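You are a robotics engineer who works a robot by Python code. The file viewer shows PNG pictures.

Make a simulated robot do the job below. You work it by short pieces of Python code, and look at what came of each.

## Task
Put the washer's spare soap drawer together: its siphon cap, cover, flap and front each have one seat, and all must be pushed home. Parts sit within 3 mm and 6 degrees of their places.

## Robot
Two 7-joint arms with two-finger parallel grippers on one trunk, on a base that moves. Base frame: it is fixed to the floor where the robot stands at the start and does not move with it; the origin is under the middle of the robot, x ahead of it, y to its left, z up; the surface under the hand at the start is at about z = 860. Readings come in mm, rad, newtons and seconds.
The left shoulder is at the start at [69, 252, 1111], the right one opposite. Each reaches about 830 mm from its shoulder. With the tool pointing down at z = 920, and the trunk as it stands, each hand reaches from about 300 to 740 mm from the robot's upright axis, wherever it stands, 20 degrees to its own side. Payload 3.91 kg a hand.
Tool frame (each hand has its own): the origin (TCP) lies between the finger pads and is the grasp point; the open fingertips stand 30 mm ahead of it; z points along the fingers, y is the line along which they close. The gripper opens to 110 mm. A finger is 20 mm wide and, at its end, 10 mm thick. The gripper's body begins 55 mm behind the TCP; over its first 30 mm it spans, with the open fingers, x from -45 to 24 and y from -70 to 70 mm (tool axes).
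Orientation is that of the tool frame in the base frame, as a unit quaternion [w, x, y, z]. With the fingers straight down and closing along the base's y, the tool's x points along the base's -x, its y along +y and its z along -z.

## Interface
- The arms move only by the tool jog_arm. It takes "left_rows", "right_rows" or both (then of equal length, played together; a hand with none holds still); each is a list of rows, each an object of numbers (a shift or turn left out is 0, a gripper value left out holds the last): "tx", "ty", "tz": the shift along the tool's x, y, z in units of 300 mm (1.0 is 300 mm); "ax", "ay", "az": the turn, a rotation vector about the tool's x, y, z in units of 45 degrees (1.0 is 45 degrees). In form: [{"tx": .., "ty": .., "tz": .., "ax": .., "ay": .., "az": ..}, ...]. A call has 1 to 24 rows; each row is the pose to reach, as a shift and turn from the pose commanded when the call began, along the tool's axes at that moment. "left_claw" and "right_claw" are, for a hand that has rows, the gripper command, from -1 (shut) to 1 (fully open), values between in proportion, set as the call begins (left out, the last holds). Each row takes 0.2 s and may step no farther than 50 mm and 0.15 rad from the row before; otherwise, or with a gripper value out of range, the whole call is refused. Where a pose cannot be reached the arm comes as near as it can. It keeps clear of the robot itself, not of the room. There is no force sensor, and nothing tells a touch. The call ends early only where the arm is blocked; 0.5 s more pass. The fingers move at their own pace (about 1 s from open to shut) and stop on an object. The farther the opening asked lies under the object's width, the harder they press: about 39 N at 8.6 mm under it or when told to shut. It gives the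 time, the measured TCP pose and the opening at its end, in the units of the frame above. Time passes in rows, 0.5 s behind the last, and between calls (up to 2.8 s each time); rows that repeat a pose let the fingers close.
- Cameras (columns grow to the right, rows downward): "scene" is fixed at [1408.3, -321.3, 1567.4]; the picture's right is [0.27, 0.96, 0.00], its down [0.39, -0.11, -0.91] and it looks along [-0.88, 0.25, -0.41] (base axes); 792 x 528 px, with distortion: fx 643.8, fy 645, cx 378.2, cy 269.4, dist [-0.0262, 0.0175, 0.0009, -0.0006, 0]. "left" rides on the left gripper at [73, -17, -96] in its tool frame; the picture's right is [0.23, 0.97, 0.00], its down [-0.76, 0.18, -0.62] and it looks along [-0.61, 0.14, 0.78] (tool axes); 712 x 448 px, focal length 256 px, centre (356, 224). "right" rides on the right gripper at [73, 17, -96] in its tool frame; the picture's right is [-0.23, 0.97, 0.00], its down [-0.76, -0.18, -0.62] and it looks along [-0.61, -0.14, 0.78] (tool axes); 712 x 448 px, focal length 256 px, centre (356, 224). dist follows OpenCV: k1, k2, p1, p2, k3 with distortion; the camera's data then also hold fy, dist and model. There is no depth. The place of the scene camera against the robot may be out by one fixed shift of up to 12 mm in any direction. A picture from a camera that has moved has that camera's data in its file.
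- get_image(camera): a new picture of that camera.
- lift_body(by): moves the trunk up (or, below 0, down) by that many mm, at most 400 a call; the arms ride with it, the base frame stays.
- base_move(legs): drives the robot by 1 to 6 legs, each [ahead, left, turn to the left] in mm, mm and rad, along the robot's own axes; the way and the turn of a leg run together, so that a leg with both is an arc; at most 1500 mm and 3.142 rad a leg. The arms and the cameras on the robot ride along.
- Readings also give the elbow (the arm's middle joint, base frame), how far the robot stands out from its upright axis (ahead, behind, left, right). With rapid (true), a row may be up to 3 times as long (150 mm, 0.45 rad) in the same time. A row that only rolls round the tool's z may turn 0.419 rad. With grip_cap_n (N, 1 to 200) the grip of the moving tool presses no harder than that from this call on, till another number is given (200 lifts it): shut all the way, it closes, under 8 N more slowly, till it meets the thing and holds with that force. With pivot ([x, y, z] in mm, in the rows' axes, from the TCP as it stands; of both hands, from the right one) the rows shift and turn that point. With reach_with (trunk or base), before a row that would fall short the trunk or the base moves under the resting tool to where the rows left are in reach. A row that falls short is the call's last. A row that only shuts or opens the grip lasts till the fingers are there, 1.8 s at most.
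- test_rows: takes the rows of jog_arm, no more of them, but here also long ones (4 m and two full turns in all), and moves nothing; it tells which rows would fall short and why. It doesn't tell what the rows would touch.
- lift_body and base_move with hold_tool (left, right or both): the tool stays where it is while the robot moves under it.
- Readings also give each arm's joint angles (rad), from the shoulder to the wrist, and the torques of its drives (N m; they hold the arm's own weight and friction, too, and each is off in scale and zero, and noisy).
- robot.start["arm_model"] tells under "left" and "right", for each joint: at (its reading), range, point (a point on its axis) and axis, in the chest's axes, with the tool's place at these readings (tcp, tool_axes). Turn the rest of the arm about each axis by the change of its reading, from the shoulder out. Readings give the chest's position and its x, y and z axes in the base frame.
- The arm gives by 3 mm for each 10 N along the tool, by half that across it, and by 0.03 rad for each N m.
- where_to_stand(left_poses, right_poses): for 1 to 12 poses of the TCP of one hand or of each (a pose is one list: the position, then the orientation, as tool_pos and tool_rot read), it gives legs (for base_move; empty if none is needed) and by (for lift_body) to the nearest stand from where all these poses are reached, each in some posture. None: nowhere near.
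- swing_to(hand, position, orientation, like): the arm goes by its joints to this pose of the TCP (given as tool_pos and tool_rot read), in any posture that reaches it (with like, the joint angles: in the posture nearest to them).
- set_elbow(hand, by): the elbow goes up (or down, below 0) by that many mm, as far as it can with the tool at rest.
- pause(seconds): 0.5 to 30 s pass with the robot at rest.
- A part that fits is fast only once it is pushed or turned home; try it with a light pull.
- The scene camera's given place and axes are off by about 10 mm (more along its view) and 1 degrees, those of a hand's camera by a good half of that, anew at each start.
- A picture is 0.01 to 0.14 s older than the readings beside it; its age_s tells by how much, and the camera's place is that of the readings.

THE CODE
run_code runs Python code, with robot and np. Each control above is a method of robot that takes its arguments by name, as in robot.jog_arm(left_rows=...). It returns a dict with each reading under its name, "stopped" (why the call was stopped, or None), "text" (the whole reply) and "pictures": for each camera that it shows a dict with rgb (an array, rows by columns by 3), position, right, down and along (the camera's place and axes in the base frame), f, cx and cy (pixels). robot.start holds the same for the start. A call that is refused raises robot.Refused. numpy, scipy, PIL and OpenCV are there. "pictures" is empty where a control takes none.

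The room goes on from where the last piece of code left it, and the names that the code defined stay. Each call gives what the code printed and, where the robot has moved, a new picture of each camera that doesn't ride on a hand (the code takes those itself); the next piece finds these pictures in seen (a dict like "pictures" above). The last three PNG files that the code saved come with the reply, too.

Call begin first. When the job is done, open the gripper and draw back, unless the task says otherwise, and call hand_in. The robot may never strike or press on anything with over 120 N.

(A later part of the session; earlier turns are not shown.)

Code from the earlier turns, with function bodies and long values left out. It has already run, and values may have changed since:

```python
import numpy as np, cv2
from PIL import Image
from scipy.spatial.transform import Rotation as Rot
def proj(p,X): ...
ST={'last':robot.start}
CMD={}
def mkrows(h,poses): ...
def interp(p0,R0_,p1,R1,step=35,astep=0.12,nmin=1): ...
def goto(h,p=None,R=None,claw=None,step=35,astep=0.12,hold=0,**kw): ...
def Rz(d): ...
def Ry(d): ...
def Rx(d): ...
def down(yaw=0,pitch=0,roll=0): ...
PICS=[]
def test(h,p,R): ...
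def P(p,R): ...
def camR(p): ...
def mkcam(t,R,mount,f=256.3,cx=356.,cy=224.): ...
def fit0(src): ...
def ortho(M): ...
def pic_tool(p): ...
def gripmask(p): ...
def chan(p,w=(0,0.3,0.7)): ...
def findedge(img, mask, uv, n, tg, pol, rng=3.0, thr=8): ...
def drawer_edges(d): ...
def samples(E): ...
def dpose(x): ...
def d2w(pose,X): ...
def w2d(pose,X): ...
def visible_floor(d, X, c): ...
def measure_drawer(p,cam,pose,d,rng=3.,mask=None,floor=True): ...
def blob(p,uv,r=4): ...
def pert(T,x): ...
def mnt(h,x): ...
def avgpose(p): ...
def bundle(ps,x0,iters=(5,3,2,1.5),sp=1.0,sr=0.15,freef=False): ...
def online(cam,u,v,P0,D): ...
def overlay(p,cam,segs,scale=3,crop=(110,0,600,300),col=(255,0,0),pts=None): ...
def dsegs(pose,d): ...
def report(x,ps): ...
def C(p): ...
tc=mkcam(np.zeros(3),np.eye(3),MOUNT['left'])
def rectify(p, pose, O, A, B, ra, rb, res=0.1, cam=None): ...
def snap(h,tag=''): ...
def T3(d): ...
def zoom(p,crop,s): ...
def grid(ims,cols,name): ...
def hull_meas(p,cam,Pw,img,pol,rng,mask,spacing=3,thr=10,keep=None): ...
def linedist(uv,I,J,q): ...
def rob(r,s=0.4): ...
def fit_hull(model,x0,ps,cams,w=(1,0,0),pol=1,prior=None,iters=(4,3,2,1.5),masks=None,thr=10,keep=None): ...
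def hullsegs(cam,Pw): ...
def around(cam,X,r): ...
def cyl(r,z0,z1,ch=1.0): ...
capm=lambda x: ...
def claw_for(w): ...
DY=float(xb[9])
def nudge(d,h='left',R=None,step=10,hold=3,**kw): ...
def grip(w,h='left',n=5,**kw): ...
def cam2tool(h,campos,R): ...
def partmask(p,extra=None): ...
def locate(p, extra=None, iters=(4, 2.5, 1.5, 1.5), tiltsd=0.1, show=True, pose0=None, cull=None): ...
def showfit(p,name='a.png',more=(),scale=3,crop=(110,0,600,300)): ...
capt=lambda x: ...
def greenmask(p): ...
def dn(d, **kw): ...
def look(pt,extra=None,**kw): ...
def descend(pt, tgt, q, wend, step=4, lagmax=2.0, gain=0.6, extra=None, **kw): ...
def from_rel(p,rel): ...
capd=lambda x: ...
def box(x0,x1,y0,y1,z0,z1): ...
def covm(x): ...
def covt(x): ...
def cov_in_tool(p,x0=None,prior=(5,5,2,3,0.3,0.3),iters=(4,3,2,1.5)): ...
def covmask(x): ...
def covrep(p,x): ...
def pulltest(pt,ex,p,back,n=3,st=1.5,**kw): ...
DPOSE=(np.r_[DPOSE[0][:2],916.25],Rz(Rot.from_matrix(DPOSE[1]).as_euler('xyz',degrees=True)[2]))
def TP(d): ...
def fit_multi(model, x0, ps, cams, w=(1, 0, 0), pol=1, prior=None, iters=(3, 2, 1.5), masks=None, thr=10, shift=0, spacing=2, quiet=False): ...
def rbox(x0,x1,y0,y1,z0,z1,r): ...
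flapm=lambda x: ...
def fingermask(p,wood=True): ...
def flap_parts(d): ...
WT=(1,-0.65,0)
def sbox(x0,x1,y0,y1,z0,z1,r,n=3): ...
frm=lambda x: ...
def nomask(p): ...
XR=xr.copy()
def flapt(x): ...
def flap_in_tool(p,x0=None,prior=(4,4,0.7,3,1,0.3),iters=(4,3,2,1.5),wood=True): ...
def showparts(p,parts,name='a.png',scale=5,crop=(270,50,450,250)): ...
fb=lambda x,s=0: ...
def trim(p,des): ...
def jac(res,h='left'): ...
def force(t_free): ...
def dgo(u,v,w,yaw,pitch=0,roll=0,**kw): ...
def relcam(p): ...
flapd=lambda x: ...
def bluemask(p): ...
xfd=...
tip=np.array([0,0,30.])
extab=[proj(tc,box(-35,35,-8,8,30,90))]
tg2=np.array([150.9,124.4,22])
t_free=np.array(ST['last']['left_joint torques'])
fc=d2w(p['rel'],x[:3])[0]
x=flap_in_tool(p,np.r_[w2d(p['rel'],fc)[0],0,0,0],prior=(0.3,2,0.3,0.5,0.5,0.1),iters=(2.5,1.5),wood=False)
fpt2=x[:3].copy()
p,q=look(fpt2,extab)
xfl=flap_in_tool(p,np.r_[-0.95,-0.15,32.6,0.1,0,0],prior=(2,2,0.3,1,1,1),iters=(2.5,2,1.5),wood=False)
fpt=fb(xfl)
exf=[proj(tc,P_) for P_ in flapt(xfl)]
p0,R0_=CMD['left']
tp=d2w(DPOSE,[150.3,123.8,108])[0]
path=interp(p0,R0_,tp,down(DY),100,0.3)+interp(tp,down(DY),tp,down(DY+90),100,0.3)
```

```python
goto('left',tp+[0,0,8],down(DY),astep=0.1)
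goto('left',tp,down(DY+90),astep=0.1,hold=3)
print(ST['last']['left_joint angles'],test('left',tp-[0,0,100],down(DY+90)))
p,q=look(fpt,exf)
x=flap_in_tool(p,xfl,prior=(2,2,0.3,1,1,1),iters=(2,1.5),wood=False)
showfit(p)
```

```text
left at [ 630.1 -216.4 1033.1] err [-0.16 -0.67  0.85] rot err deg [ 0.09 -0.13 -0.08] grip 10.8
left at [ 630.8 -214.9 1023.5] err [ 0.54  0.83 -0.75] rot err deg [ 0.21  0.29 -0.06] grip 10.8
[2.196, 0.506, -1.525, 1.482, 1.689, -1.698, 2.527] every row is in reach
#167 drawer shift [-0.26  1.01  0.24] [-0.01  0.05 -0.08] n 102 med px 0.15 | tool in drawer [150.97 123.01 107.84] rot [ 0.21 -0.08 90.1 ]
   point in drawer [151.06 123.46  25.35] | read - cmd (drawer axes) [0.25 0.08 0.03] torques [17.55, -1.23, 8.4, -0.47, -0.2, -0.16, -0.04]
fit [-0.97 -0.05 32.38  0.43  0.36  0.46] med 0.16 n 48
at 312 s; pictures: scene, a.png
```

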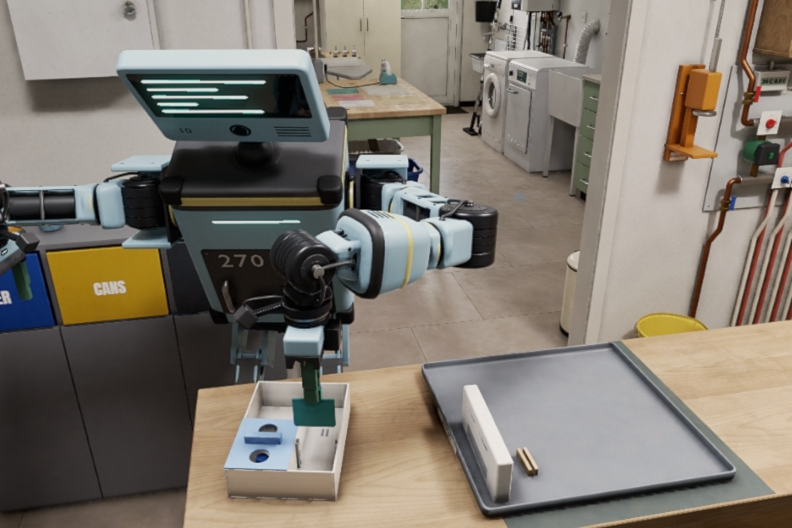

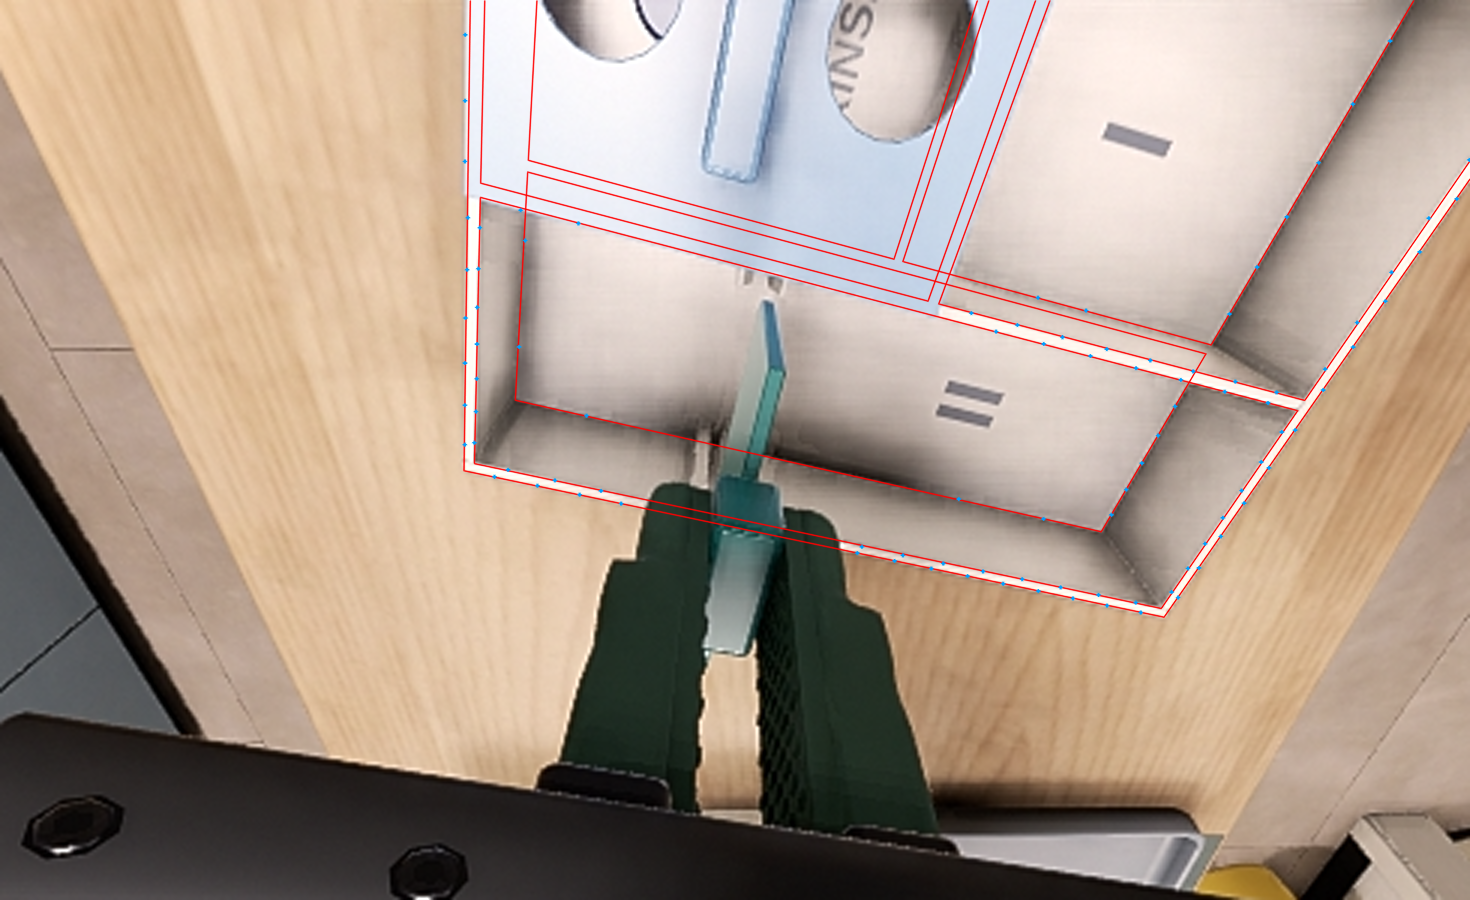

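```python
cull_cover=lambda X: ~((X[:,0]>104)&(X[:,1]<93.5))
locate(p,exf,cull=cull_cover); q=d2w(p['rel'],fpt)[0]
tgt=np.array([150.2,124.6,6.0])
dn((tgt-q)*[0.5,0.5,1],verbose=False,step=4); p,q=look(fpt,exf,cull=cull_cover)
for i in range(3):
    if np.abs(tgt-q)[:2].max()<0.6: break
    dn((tgt-q)*[0.6,0.6,0.5],verbose=False); p,q=look(fpt,exf,cull=cull_cover)
p,q=descend(fpt,tgt,q,-13,step=3,lagmax=2.3,gain=0.4,extra=exf,cull=cull_cover)
if q[2]<-11:
    t_free=np.array(ST['last']['left_joint torques'])
    p,q=descend(fpt,tgt,q,-55,step=5,lagmax=2.5,gain=0.35,extra=exf,cull=cull_cover)
showfit(p)
```

```text
#167 drawer shift [-0.31  0.99  0.23] [-0.    0.03 -0.11] n 97 med px 0.14 | tool in drawer [151.01 123.08 107.83] rot [ 0.22 -0.07 90.13]
#168 drawer shift [ 0.32  0.61 -0.54] [ 0.02  0.03 -0.12] n 96 med px 0.13 | tool in drawer [150.28 123.66  89.22] rot [ 0.19 -0.16 90.05]
   point in drawer [150.39 124.23   6.73] | read - cmd (drawer axes) [ 0.67 -0.09  0.01] torques [18.16, -1.04, 8.54, -0.99, -0.18, -0.16, -0.05]
#169 drawer shift [0.11 0.61 0.14] [ 0.    0.02 -0.1 ] n 96 med px 0.16 | tool in drawer [150.44 123.26  85.62] rot [ 0.21 -0.11 90.04]
   point in drawer [150.53 123.75   3.13] | read - cmd (drawer axes) [ 0.67 -0.68  0.08] torques [18.01, -0.76, 8.66, -0.53, -0.18, -0.16, -0.09]
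   lag -0.61
#170 drawer shift [-0.09  1.09 -0.34] [ 0.01  0.01 -0.12] n 95 med px 0.14 | tool in drawer [150.47 124.14  83.15] rot [ 0.22 -0.16 90.04]
   point in drawer [150.54 124.69   0.66] | read - cmd (drawer axes) [0.5  0.23 0.14] torques [18.33, -1.23, 8.42, -0.65, -0.19, -0.18, -0.08]
   lag -0.07
#171 drawer shift [-0.01 -0.07  0.19] [ 0.    0.01 -0.11] n 96 med px 0.16 | tool in drawer [149.34 124.1   80.07] rot [ 0.16 -0.13 90.06]
   point in drawer [149.49 124.62  -2.42] | read - cmd (drawer axes) [-0.07 -0.84  0.59] torques [17.71, -1.41, 8.21, -0.94, -0.13, -0.17, -0.09]
   lag -0.15
#172 drawer shift [-0.   -0.42  0.29] [ 0.01  0.02 -0.1 ] n 98 med px 0.17 | tool in drawer [149.42 124.08  76.92] rot [ 0.16 -0.12 90.04]
   point in drawer [149.58 124.59  -5.57] | read - cmd (drawer axes) [-0.14 -1.18  0.54] torques [17.78, -0.75, 8.47, -0.68, -0.19, -0.18, -0.04]
   lag -0.30
#173 drawer shift [ 0.09 -0.16  1.26] [ 0.01  0.01 -0.08] n 96 med px 0.16 | tool in drawer [150.53 124.14  74.16] rot [ 0.17 -0.14 90.04]
   point in drawer [150.67 124.67  -8.33] | read - cmd (drawer axes) [ 0.71 -0.84  1.76] torques [17.71, -0.62, 8.6, -0.46, -0.15, -0.13, -0.08]
   lag -0.06
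#174 drawer shift [-0.06 -0.    0.03] [ 0.    0.02 -0.08] n 97 med px 0.14 | tool in drawer [150.51 124.19  70.74] rot [ 0.2  -0.13 90.06]
   point in drawer [150.62 124.71 -11.75] | read - cmd (drawer axes) [ 0.69 -0.63  0.09] torques [18.09, -1.02, 8.55, -0.42, -0.16, -0.12, -0.08]
   lag -0.48
#175 drawer shift [ 0.68 -0.01  0.47] [ 0.01  0.01 -0.11] n 97 med px 0.14 | tool in drawer [150.5  124.21  69.61] rot [ 0.2  -0.13 90.06]
   point in drawer [150.6  124.72 -12.88] | read - cmd (drawer axes) [ 1.56 -0.39  0.66] torques [17.96, -0.64, 8.6, -0.31, -0.17, -0.16, -0.05]
   lag -0.37
#176 drawer shift [0.29 0.59 0.18] [ 0.02  0.02 -0.15] n 96 med px 0.16 | tool in drawer [150.5  123.49  63.62] rot [ 0.21 -0.14 90.05]
   point in drawer [150.59 124.03 -18.87] | read - cmd (drawer axes) [ 1.18 -0.65 -0.62] torques [17.34, -0.68, 8.44, -0.18, -0.15, -0.16, -0.09]
   lag -0.99
#177 drawer shift [ 0.05  0.18 -0.03] [ 0.01  0.02 -0.16] n 96 med px 0.17 | tool in drawer [150.67 123.58  59.6 ] rot [ 0.25 -0.11 90.08]
   point in drawer [150.71 124.07 -22.89] | read - cmd (drawer axes) [ 1.39 -1.23  0.15] torques [17.91, -1.06, 8.51, -0.51, -0.17, -0.23, -0.02]
   lag -0.01
#178 drawer shift [-0.02 -0.21  0.03] [ 0.02  0.01 -0.07] n 95 med px 0.16 | tool in drawer [149.69 124.69  55.42] rot [ 0.14 -0.08 90.04]
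   point in drawer [149.87 125.14 -27.07] | read - cmd (drawer axes) [ 0.57 -0.63  1.04] torques [17.79, -1.09, 8.68, -0.37, -0.14, -0.21, -0.05]
   lag 0.81
#179 drawer shift [0.16 0.22 0.28] [-0.    0.01 -0.07] n 95 med px 0.15 | tool in drawer [149.54 124.73  49.78] rot [ 0.05 -0.07 90.02]
   point in drawer [149.85 125.17 -32.72] | read - cmd (drawer axes) [0.33 0.08 0.63] torques [17.28, -1.72, 8.58, -0.66, -0.09, -0.34, -0.13]
   lag 0.17
#180 drawer shift [-0.27  0.34  0.33] [ 0.02  0.01 -0.07] n 91 med px 0.16 | tool in drawer [149.83 124.74  45.  ] rot [ 0.22 -0.09 90.02]
   point in drawer [149.9  125.19 -37.49] | read - cmd (drawer axes) [0.06 0.24 0.92] torques [17.48, -0.61, 8.52, -0.05, -0.17, -0.15, -0.06]
   lag 0.39
#181 drawer shift [-0.51  0.66  0.34] [ 0.02  0.01 -0.02] n 91 med px 0.18 | tool in drawer [149.79 124.64  39.95] rot [ 0.21 -0.14 90.  ]
   point in drawer [149.88 125.17 -42.54] | read - cmd (drawer axes) [-0.45  0.61  0.88] torques [17.86, -0.68, 8.64, -0.04, -0.2, -0.15, -0.07]
   lag 0.34
#182 drawer shift [-0.56  0.28 -0.04] [0.01 0.02 0.01] n 88 med px 0.19 | tool in drawer [150.76 124.11  34.07] rot [ 0.16 -0.11 89.94]
   point in drawer [150.93 124.59 -48.42] | read - cmd (drawer axes) [ 0.45 -0.06 -0.39] torques [18.57, -0.63, 8.6, -0.01, -0.16, -0.19, -0.04]
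   lag -0.54
#183 drawer shift [-0.54  0.    0.04] [ 0.02  0.02 -0.03] n 92 med px 0.16 | tool in drawer [151.04 124.39  29.98] rot [ 0.24 -0.03 90.03]
   point in drawer [151.09 124.76 -52.51] | read - cmd (drawer axes) [ 1.13 -0.07  0.61] torques [17.58, -0.95, 8.49, -0.19, -0.17, -0.16, -0.06]
   lag 0.37
#184 drawer shift [-0.91  0.12  0.68] [-0.03  0.   -0.02] n 90 med px 0.14 | tool in drawer [149.96 124.2   30.03] rot [-0.2   0.01 90.06]
   point in drawer [150.64 124.52 -52.46] | read - cmd (drawer axes) [-0.05 -0.19  3.77] torques [14.97, -1.33, 6.46, 0.32, 0.2, -0.23, -0.12]
   lag 2.91
at 329 s; pictures: scene, a.png
```

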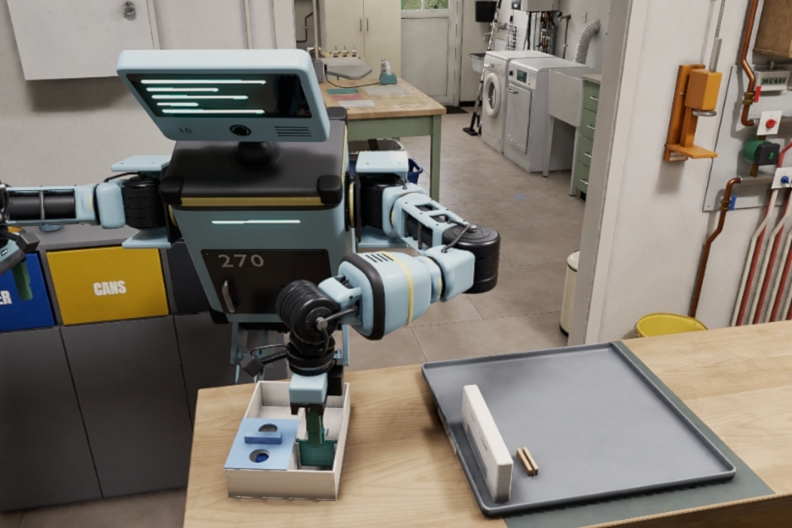

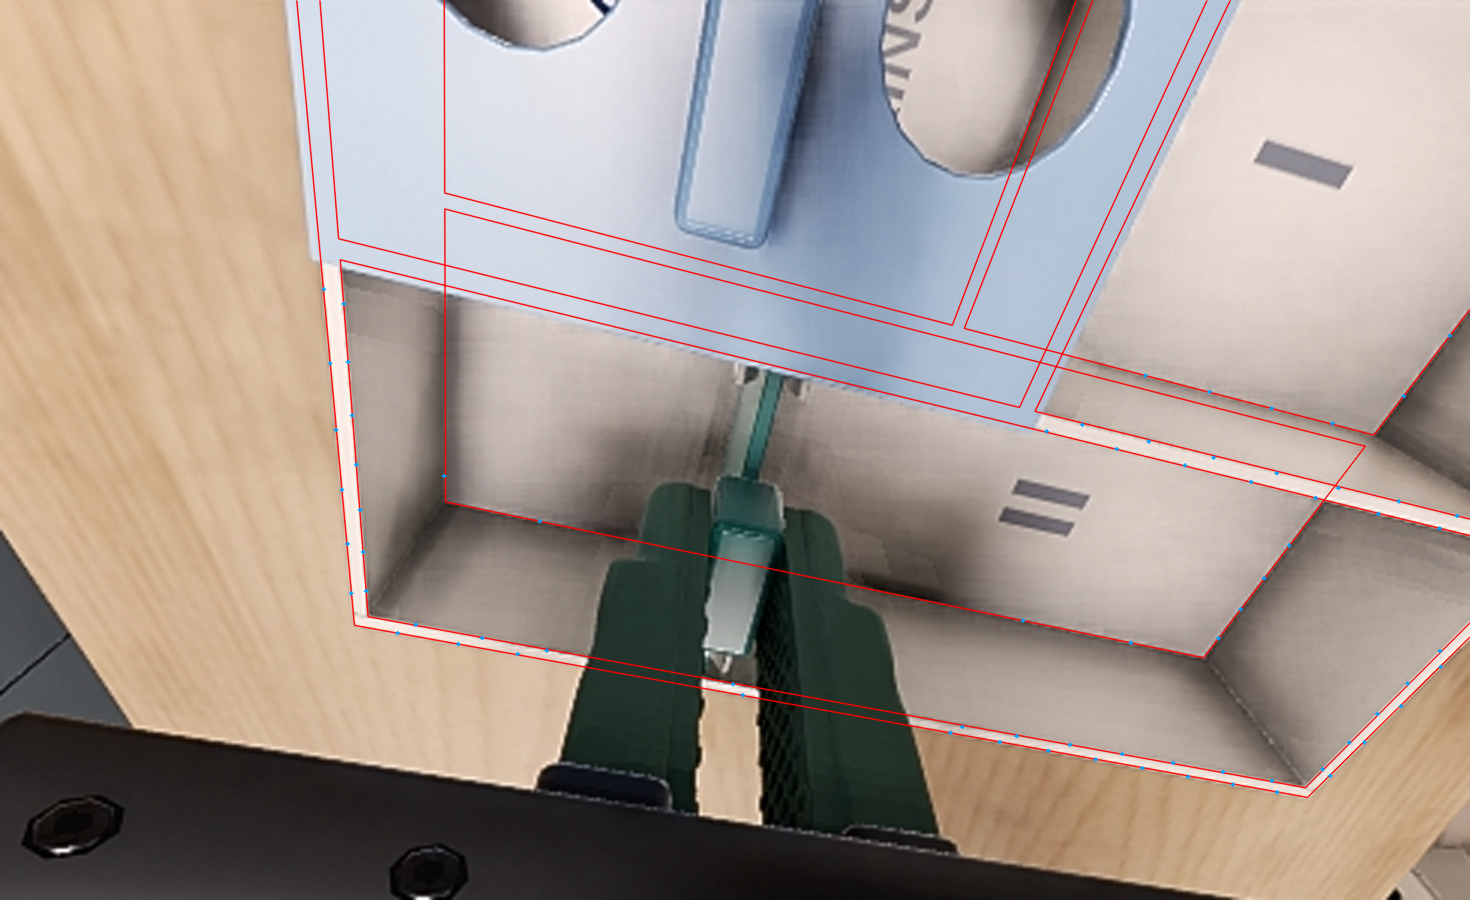

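```python
n=0
for i in range(5):
    res=dn([0,0,-3],verbose=False,step=1,hold=3); n+=3; p,q=look(fpt,exf,cull=cull_cover); F=force(t_free); print('   F',F)
    if res['stopped'] or F[2]<-30: break
dn([0,0,n-3],verbose=False,step=2,hold=1); p,q=look(fpt,exf,cull=cull_cover)
p,q=pulltest(fpt,exf,p,5.5,n=4,st=1.1,cull=cull_cover)
```

```text
#185 drawer shift [-0.93  0.14  0.7 ] [-0.04  0.01 -0.04] n 93 med px 0.19 | tool in drawer [149.66 124.11  29.95] rot [-0.31  0.03 90.08]
   point in drawer [150.49 124.4  -52.53] | read - cmd (drawer axes) [-0.36 -0.27  6.71] torques [12.33, -1.98, 4.49, 0.46, 0.2, -0.1, -0.03]
   F [ -2.06  -1.46 -11.45]
#186 drawer shift [-1.23  0.37  0.42] [-0.01 -0.01 -0.02] n 92 med px 0.16 | tool in drawer [149.96 123.71  29.91] rot [-0.12 -0.1  90.08]
   point in drawer [150.52 124.19 -52.58] | read - cmd (drawer axes) [-0.44 -0.55  9.41] torques [10.1, -2.44, 3.35, 0.42, 0.0, 0.55, -0.06]
   F [ -0.53  -3.61 -16.54]
#187 drawer shift [-0.63 -0.48 -0.43] [-0.01  0.02 -0.  ] n 89 med px 0.16 | tool in drawer [149.92 123.49  29.93] rot [-0.22 -0.04 90.05]
   point in drawer [150.63 123.89 -52.56] | read - cmd (drawer axes) [ 0.36 -1.36 11.56] torques [7.1, -2.6, 0.74, 0.17, -0.21, 0.41, -0.06]
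   F [  0.44  -3.82 -23.47]
#188 drawer shift [-0.03 -0.64 -0.46] [-0.01  0.03 -0.1 ] n 92 med px 0.18 | tool in drawer [149.92 123.34  29.89] rot [-0.34 -0.04 90.03]
   point in drawer [150.8  123.73 -52.6 ] | read - cmd (drawer axes) [ 1.06 -1.54 14.48] torques [4.72, -2.54, -0.78, 0.15, -0.13, 0.64, -0.04]
   F [  0.81  -4.13 -28.33]
#189 drawer shift [-0.13 -0.26 -0.86] [ 0.01 -0.   -0.05] n 92 med px 0.17 | tool in drawer [149.49 123.33  29.88] rot [-0.72 -0.03 90.01]
   point in drawer [150.91 123.71 -52.6 ] | read - cmd (drawer axes) [ 0.36 -1.21 17.1 ] torques [2.01, -1.67, -3.26, 0.45, 0.03, 0.37, -0.07]
   F [ -0.52  -1.59 -33.41]
#190 drawer shift [-0.15 -0.45  0.08] [-0.02  0.02 -0.1 ] n 92 med px 0.15 | tool in drawer [149.81 123.5   30.02] rot [-0.44  0.07 90.03]
   point in drawer [150.83 123.73 -52.47] | read - cmd (drawer axes) [ 0.76 -1.24  6.15] torques [11.85, -0.52, 4.64, 0.25, 0.1, -0.52, -0.09]
#191 tool z 946.0 cmd z 945.7 point in drawer [149.88 124.06 -52.15] rim z there 915.6 drawer tilt [-0.12  0.15  0.02] [16.08, -1.0, 7.45]
#192 tool z 946.4 cmd z 946.8 point in drawer [149.89 125.07 -52.19] rim z there 916.1 drawer tilt [-0.03  0.06 -0.  ] [17.91, -1.53, 8.61]
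#193 tool z 947.0 cmd z 947.9 point in drawer [149.9  125.01 -50.93] rim z there 915.4 drawer tilt [-0.07  0.13 -0.04] [17.93, -1.02, 8.59]
#194 tool z 949.0 cmd z 949.0 point in drawer [150.91 124.96 -49.94] rim z there 916.5 drawer tilt [-0.04  0.14  0.02] [18.13, -1.29, 8.7]
#195 tool z 950.2 cmd z 950.1 point in drawer [149.91 123.82 -48.83] rim z there 916.5 drawer tilt [0.03 0.18 0.03] [17.77, -1.46, 8.6]
at 343 s; pictures: scene
```

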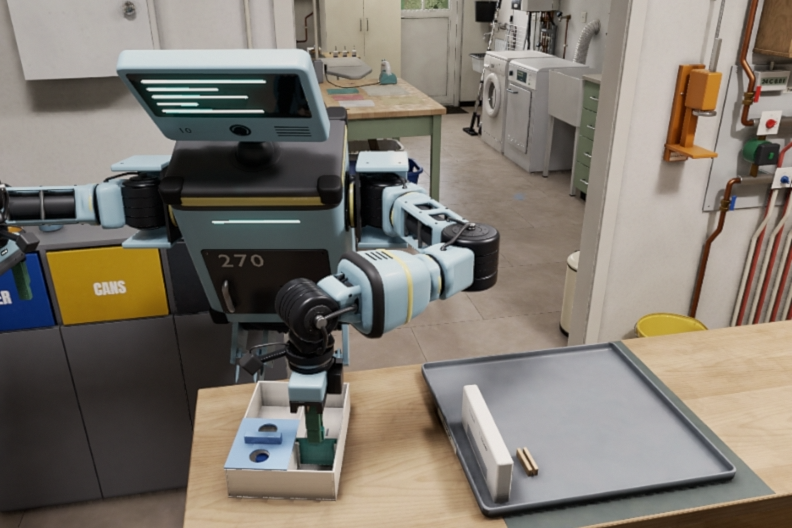

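```python
dn([0.2,0.4,-4],verbose=False,step=1,hold=2); p,q=look(fpt,exf,cull=cull_cover)
dn([0,0,-11],verbose=False,step=1,hold=5); p,q=look(fpt,exf,cull=cull_cover); print(force(t_free))
dn([0,0,9.5],verbose=False,step=1.5,hold=2); p,q=look(fpt,exf,cull=cull_cover)
grip(30,n=4)
dn([0,0,55],step=8,hold=2)
p=snap('left'); locate(p,extab,cull=cull_cover)
xx,cams,pts=fit_multi(flapd,[150.3,124.6,-2.2,0,0,0],[p],[relcam(p)],w=WT,masks=[fingermask(p,False)|bluemask(p)],prior=[3,0.5,3,0.5,2,2],iters=(2,1.5),thr=7)
Image.fromarray(overlay(p,cams[0],sum([hullsegs(cams[0],P_) for P_ in flapd(xx)],[]),3,pts=pts[0])).save('a.png')
DPOSE=(np.r_[p['dpose'][0][:2],916.25],Rz(Rot.from_matrix(p['dpose'][1]).as_euler('xyz',degrees=True)[2])); print(DPOSE)
```

```text
#196 drawer shift [-0.28  0.2   0.09] [ 0.02 -0.01 -0.02] n 92 med px 0.17 | tool in drawer [150.33 124.78  30.05] rot [ 0.14 -0.04 90.  ]
   point in drawer [150.52 125.16 -52.45] | read - cmd (drawer axes) [0.68 0.25 0.33] torques [17.02, -0.86, 7.73, -0.18, -0.15, -0.14, -0.05]
#197 drawer shift [-0.02  0.43  0.73] [-0.02  0.02 -0.03] n 88 med px 0.15 | tool in drawer [150.15 124.35  29.84] rot [-0.13  0.   90.07]
   point in drawer [150.72 124.68 -52.66] | read - cmd (drawer axes) [ 0.7   0.13 11.72] torques [8.37, -1.74, 1.72, 0.03, -0.2, 0.29, -0.1]
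[  0.29  -2.26 -20.37]
#198 drawer shift [-0.46  0.04 -0.63] [-0.02  0.02 -0.06] n 88 med px 0.15 | tool in drawer [150.47 124.14  30.09] rot [ 0.09  0.   90.01]
   point in drawer [150.74 124.46 -52.4 ] | read - cmd (drawer axes) [ 0.75 -0.61  1.12] torques [16.44, -1.13, 7.79, -0.14, -0.18, -0.21, -0.09]
left at [ 629.9 -215.   944.1] err [ 0.31 -0.34 -0.47] rot err deg [-0.07  0.09 -0.22] grip 29.9
left at [ 630.4 -215.2 1000.8] err [ 0.81 -0.54  1.23] rot err deg [-0.07  0.09 -0.22] grip 29.9
#199 drawer shift [ 0.33 -0.57  0.35] [-0.04  0.02 -0.11] n 93 med px 0.12 | tool in drawer [150.16 124.28  83.72] rot [ 0.05  0.03 90.03]
fit [149.59 125.36  -4.95   0.21   1.34   0.55] med 0.32 n 75
(array([ 448.75, -285.93,  916.25]), array([[ 0.95,  0.32,  0.  ],
       [-0.32,  0.95, -0.  ],
       [-0.  ,  0.  ,  1.  ]]))
at 353 s; pictures: scene, a.png
```

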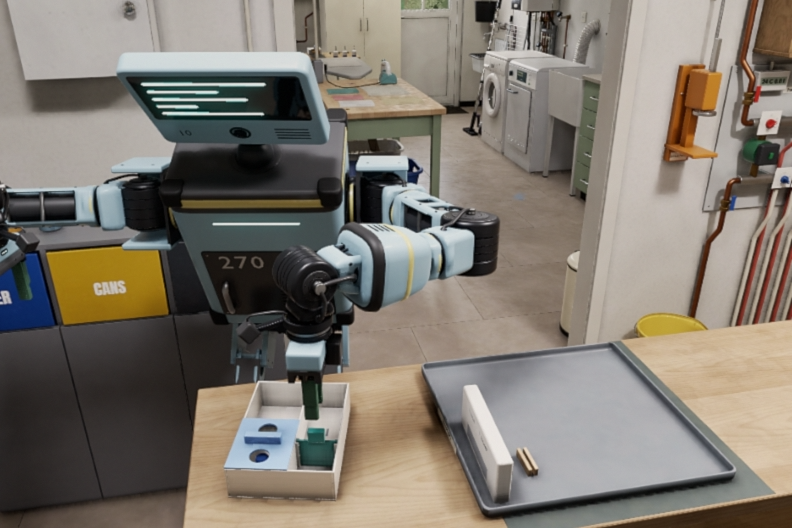

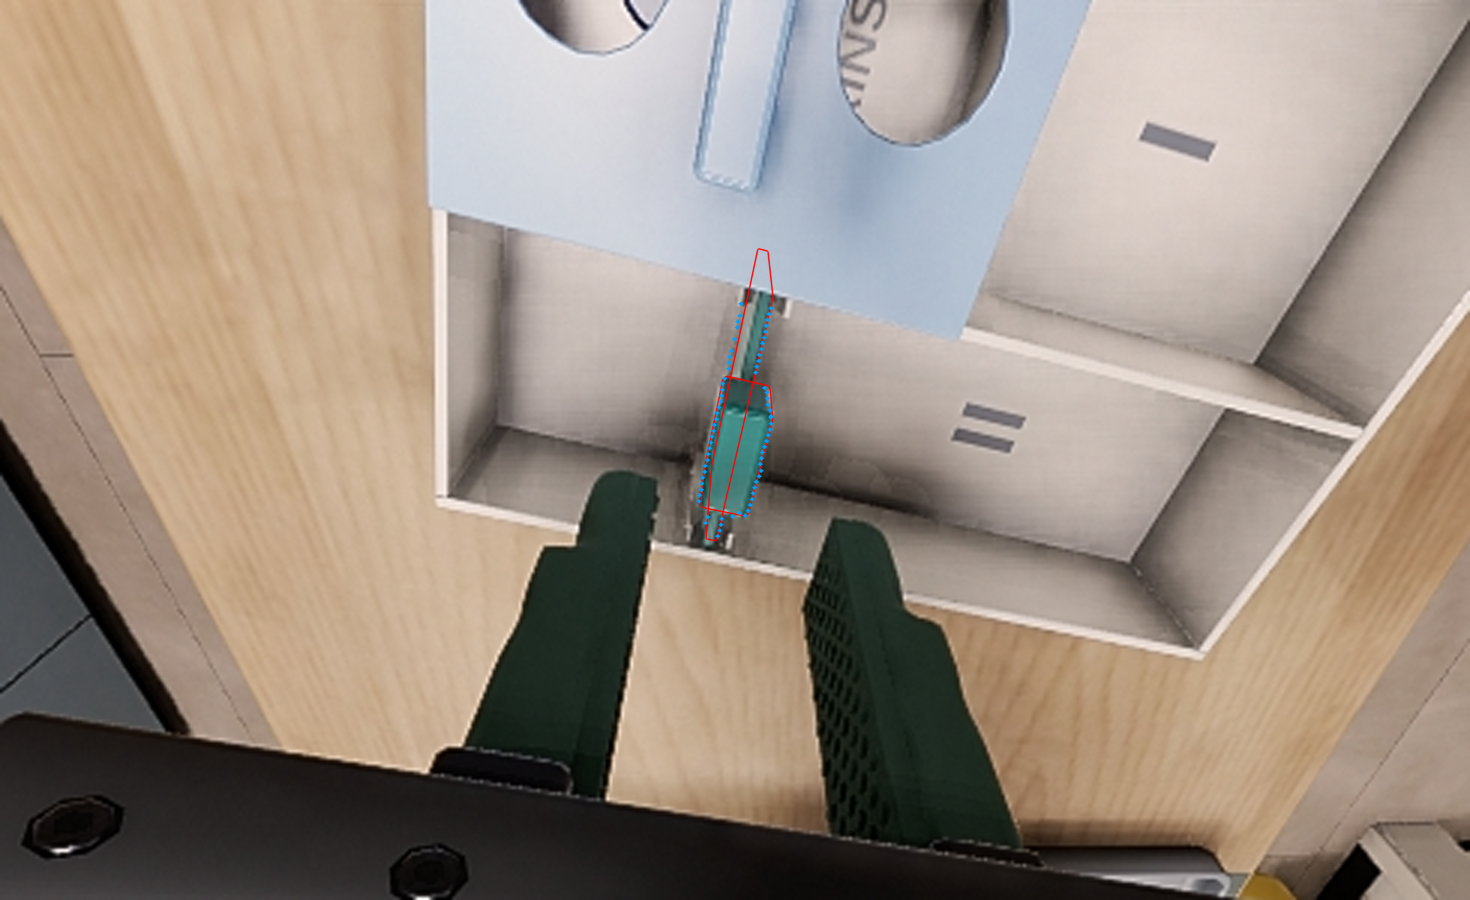

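```python
FR=(XR[:3].copy(),Rz(XR[3])); FY=XR[3]
def fgo(x,y,z,yaw,pitch=0,roll=0,**kw): return goto('left',d2w(FR,[x,y,z])[0],down(FY+yaw,pitch,roll),**kw)
goto('left',[630,-200,1050],down(0),claw=1)
goto('left',[660,60,1050],down(FY-60))
FV=[]
for v in [(-40,45,60,-90),(-45,55,15,-90),(30,55,15,-90),(-10,75,5,-90,-15)]:
    fgo(*v,hold=3,step=20); FV.append(snap('left'))
fgo(-40,70,70,-90)
for v in [(-105,22,60,0),(-115,20,25,0)]:
    fgo(*v,hold=3,step=20); FV.append(snap('left'))
grid([zoom(p,(150,80,570,300),2.3) for p in FV],2,'a.png')
```

```text
left at [ 628.2 -200.5 1049.3] err [-1.8 -0.5 -0.7] rot err deg [ 0.23  0.23 -0.11] grip 109.6
left at [ 660.5   61.8 1049.6] err [ 0.5  1.8 -0.4] rot err deg [-0.13  0.22 -0.14] grip 109.6
left at [ 657.7   98.7 1002.4] err [ 0.24 -0.82 -0.65] rot err deg [-0.15  0.17 -0.11] grip 109.6
left at [652.4 109.5 956.8] err [-1.4  -0.58 -1.25] rot err deg [-0.15  0.17 -0.02] grip 109.6
left at [729.  100.8 958.1] err [0.83 0.42 0.05] rot err deg [-0.15  0.17 -0.02] grip 109.6
left at [691.1 126.2 948.5] err [0.01 0.82 0.45] rot err deg [ 0.27  0.05 -0.1 ] grip 109.6
left at [ 661.7  122.6 1013.4] err [ 1.   -1.71  0.35] rot err deg [-0.08  0.09  0.05] grip 109.6
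left at [ 590.5   83.5 1003.7] err [ 0.47 -1.62  0.65] rot err deg [ 0.22 -0.13 -0.25] grip 109.6
left at [579.6  83.1 969.6] err [-0.26 -1.33  1.55] rot err deg [ 0.23 -0.01 -0.25] grip 109.6
at 370 s; pictures: scene, a.png
```

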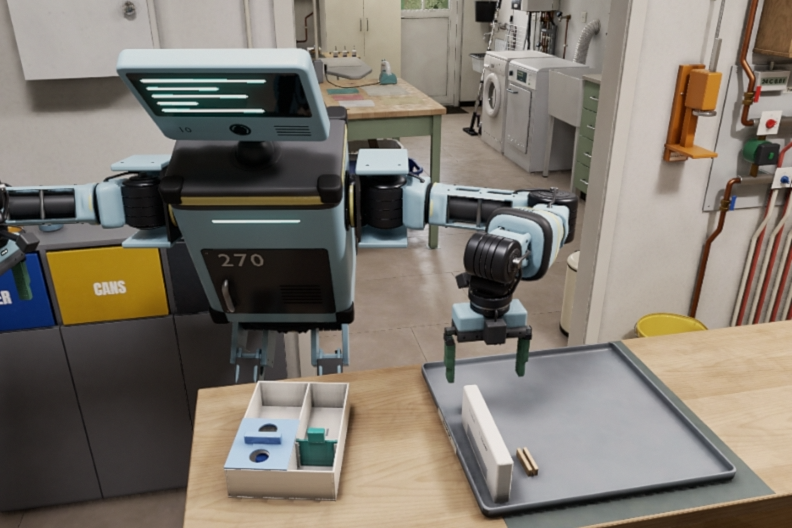

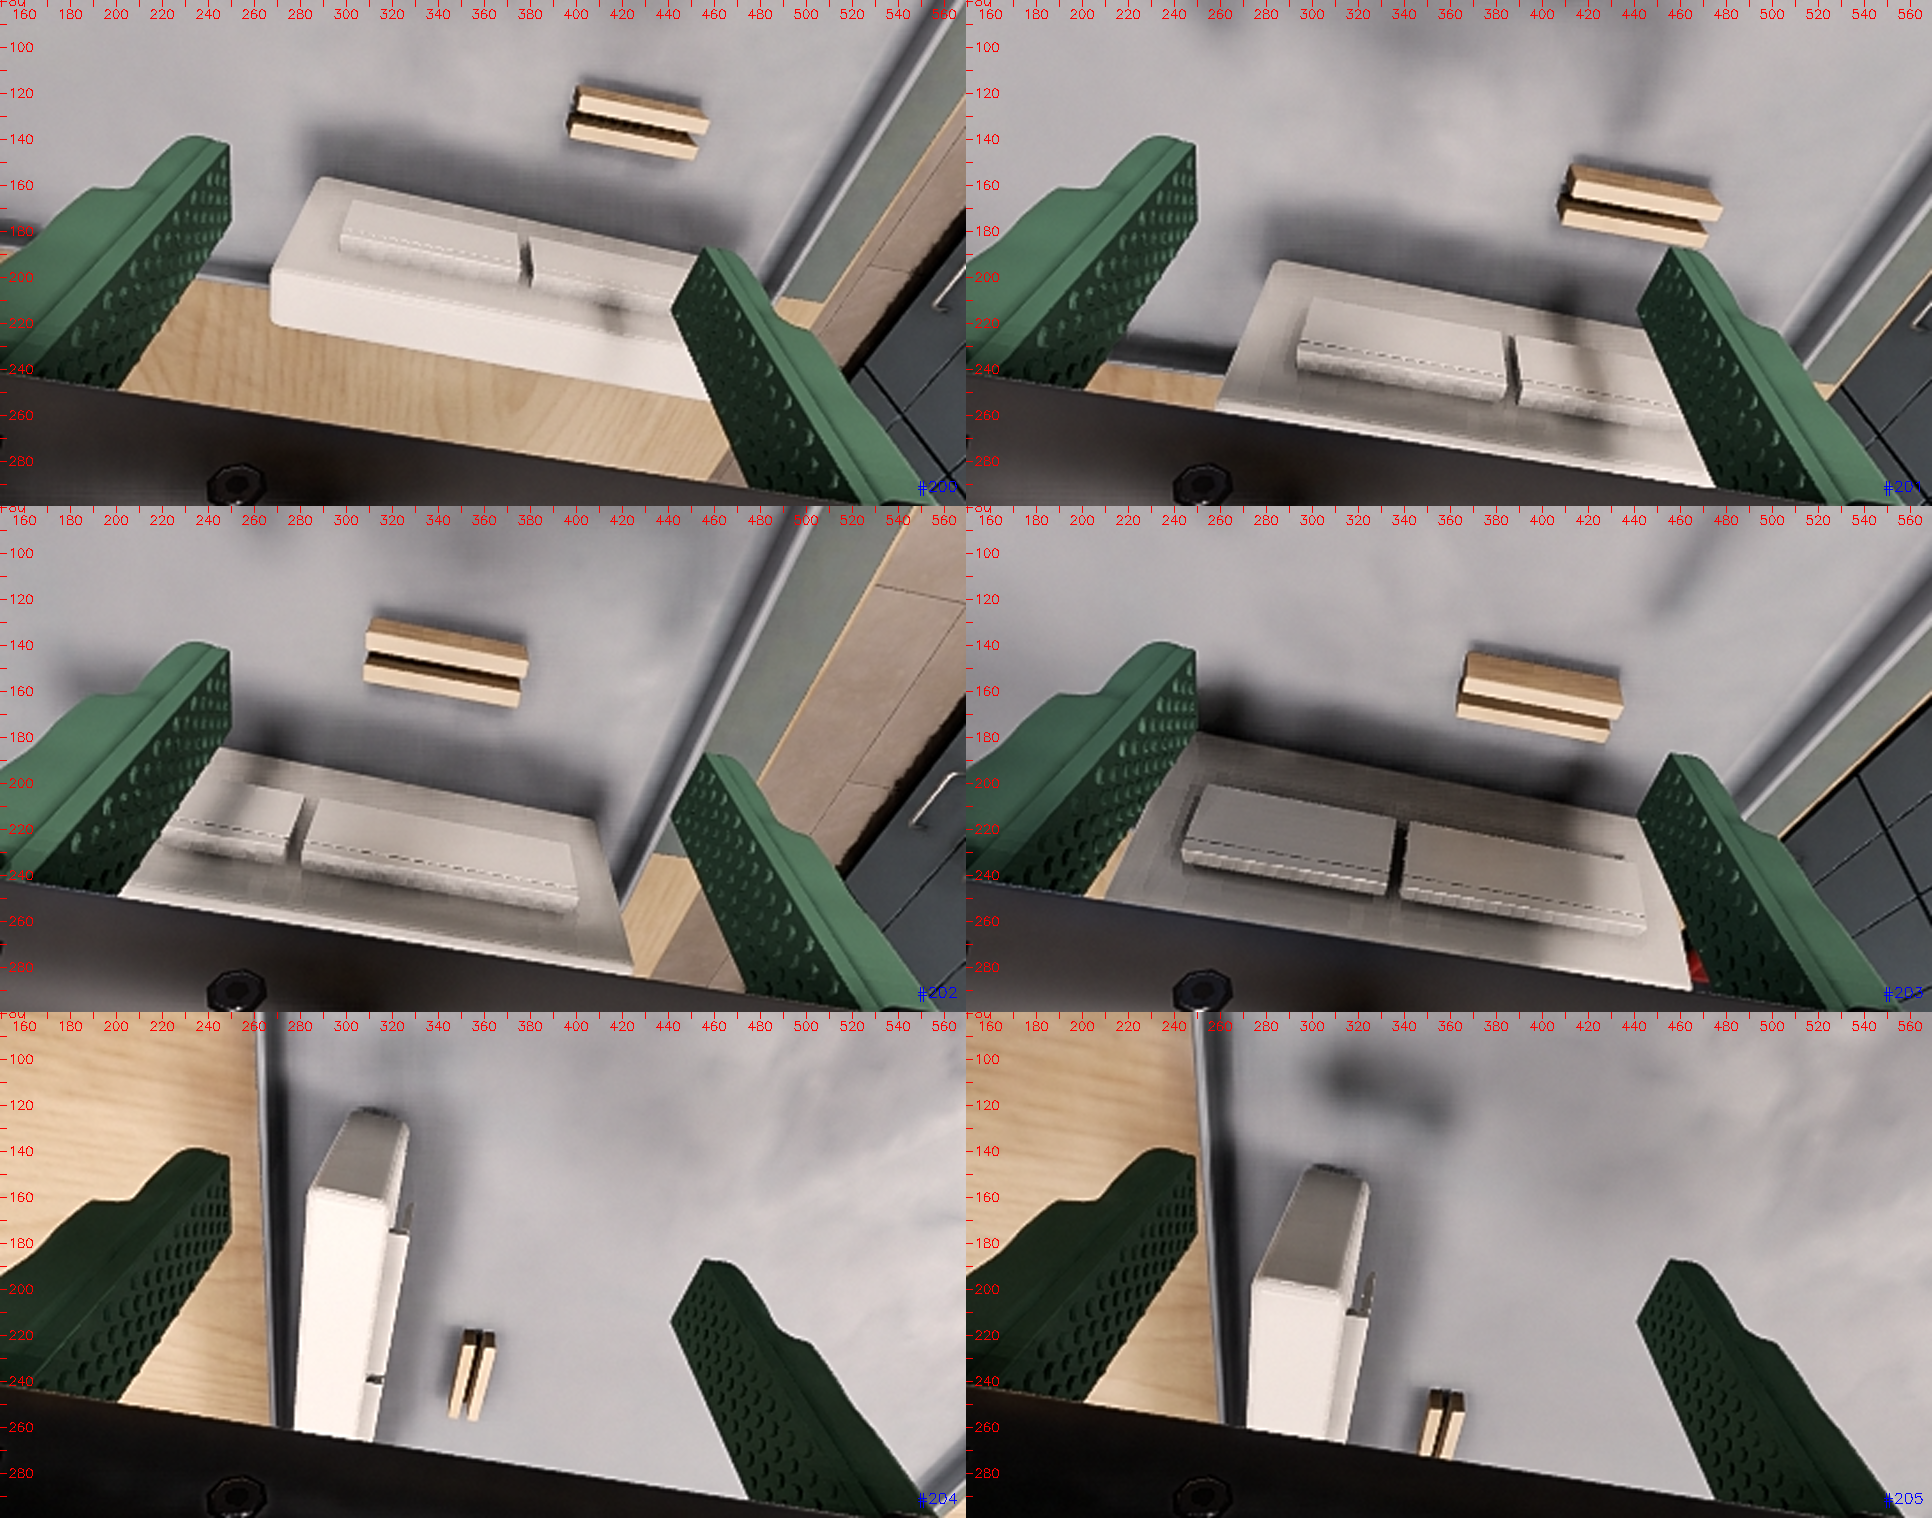

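```python
ps=FV+[PICS[i] for i in (27,28,29,31,32,33,35,13,14,17,38)]
xr,cams,pts=fit_multi(frm,XR,ps,[C(q_) for q_ in ps],w=(0.2,0.2,0.6),pol=0,masks=[nomask(q_) for q_ in ps],shift=0.7,prior=[8,5,5,3,10,5,3,1],iters=(3,2,1.5),thr=8,spacing=5)
FR=(xr[:3].copy(),Rz(xr[3])); FY=xr[3]; XR=xr.copy()
def stretch(im,lo=90,hi=235): return np.clip((im.astype(float)-lo)*255/(hi-lo),0,255).astype(np.uint8)
grid([rectify(ps[k],FR,(0,7.2,0),(1,0,0),(0,0,1),(-100,100),(-60,-8),0.12,cam=cams[k]) for k in (1,2,3)],1,'a.png')
grid([rectify(ps[k],FR,(-75,0,0),(0,1,0),(0,0,1),(-10,20),(-60,0),0.06,cam=cams[k]) for k in (4,5,9,12)],4,'b.png')
```

```text
fit [691.15  49.33 942.9   -7.44 189.73  24.26  74.95   3.76] med 0.11 n 1019
at 370 s; pictures: a.png, b.png
```

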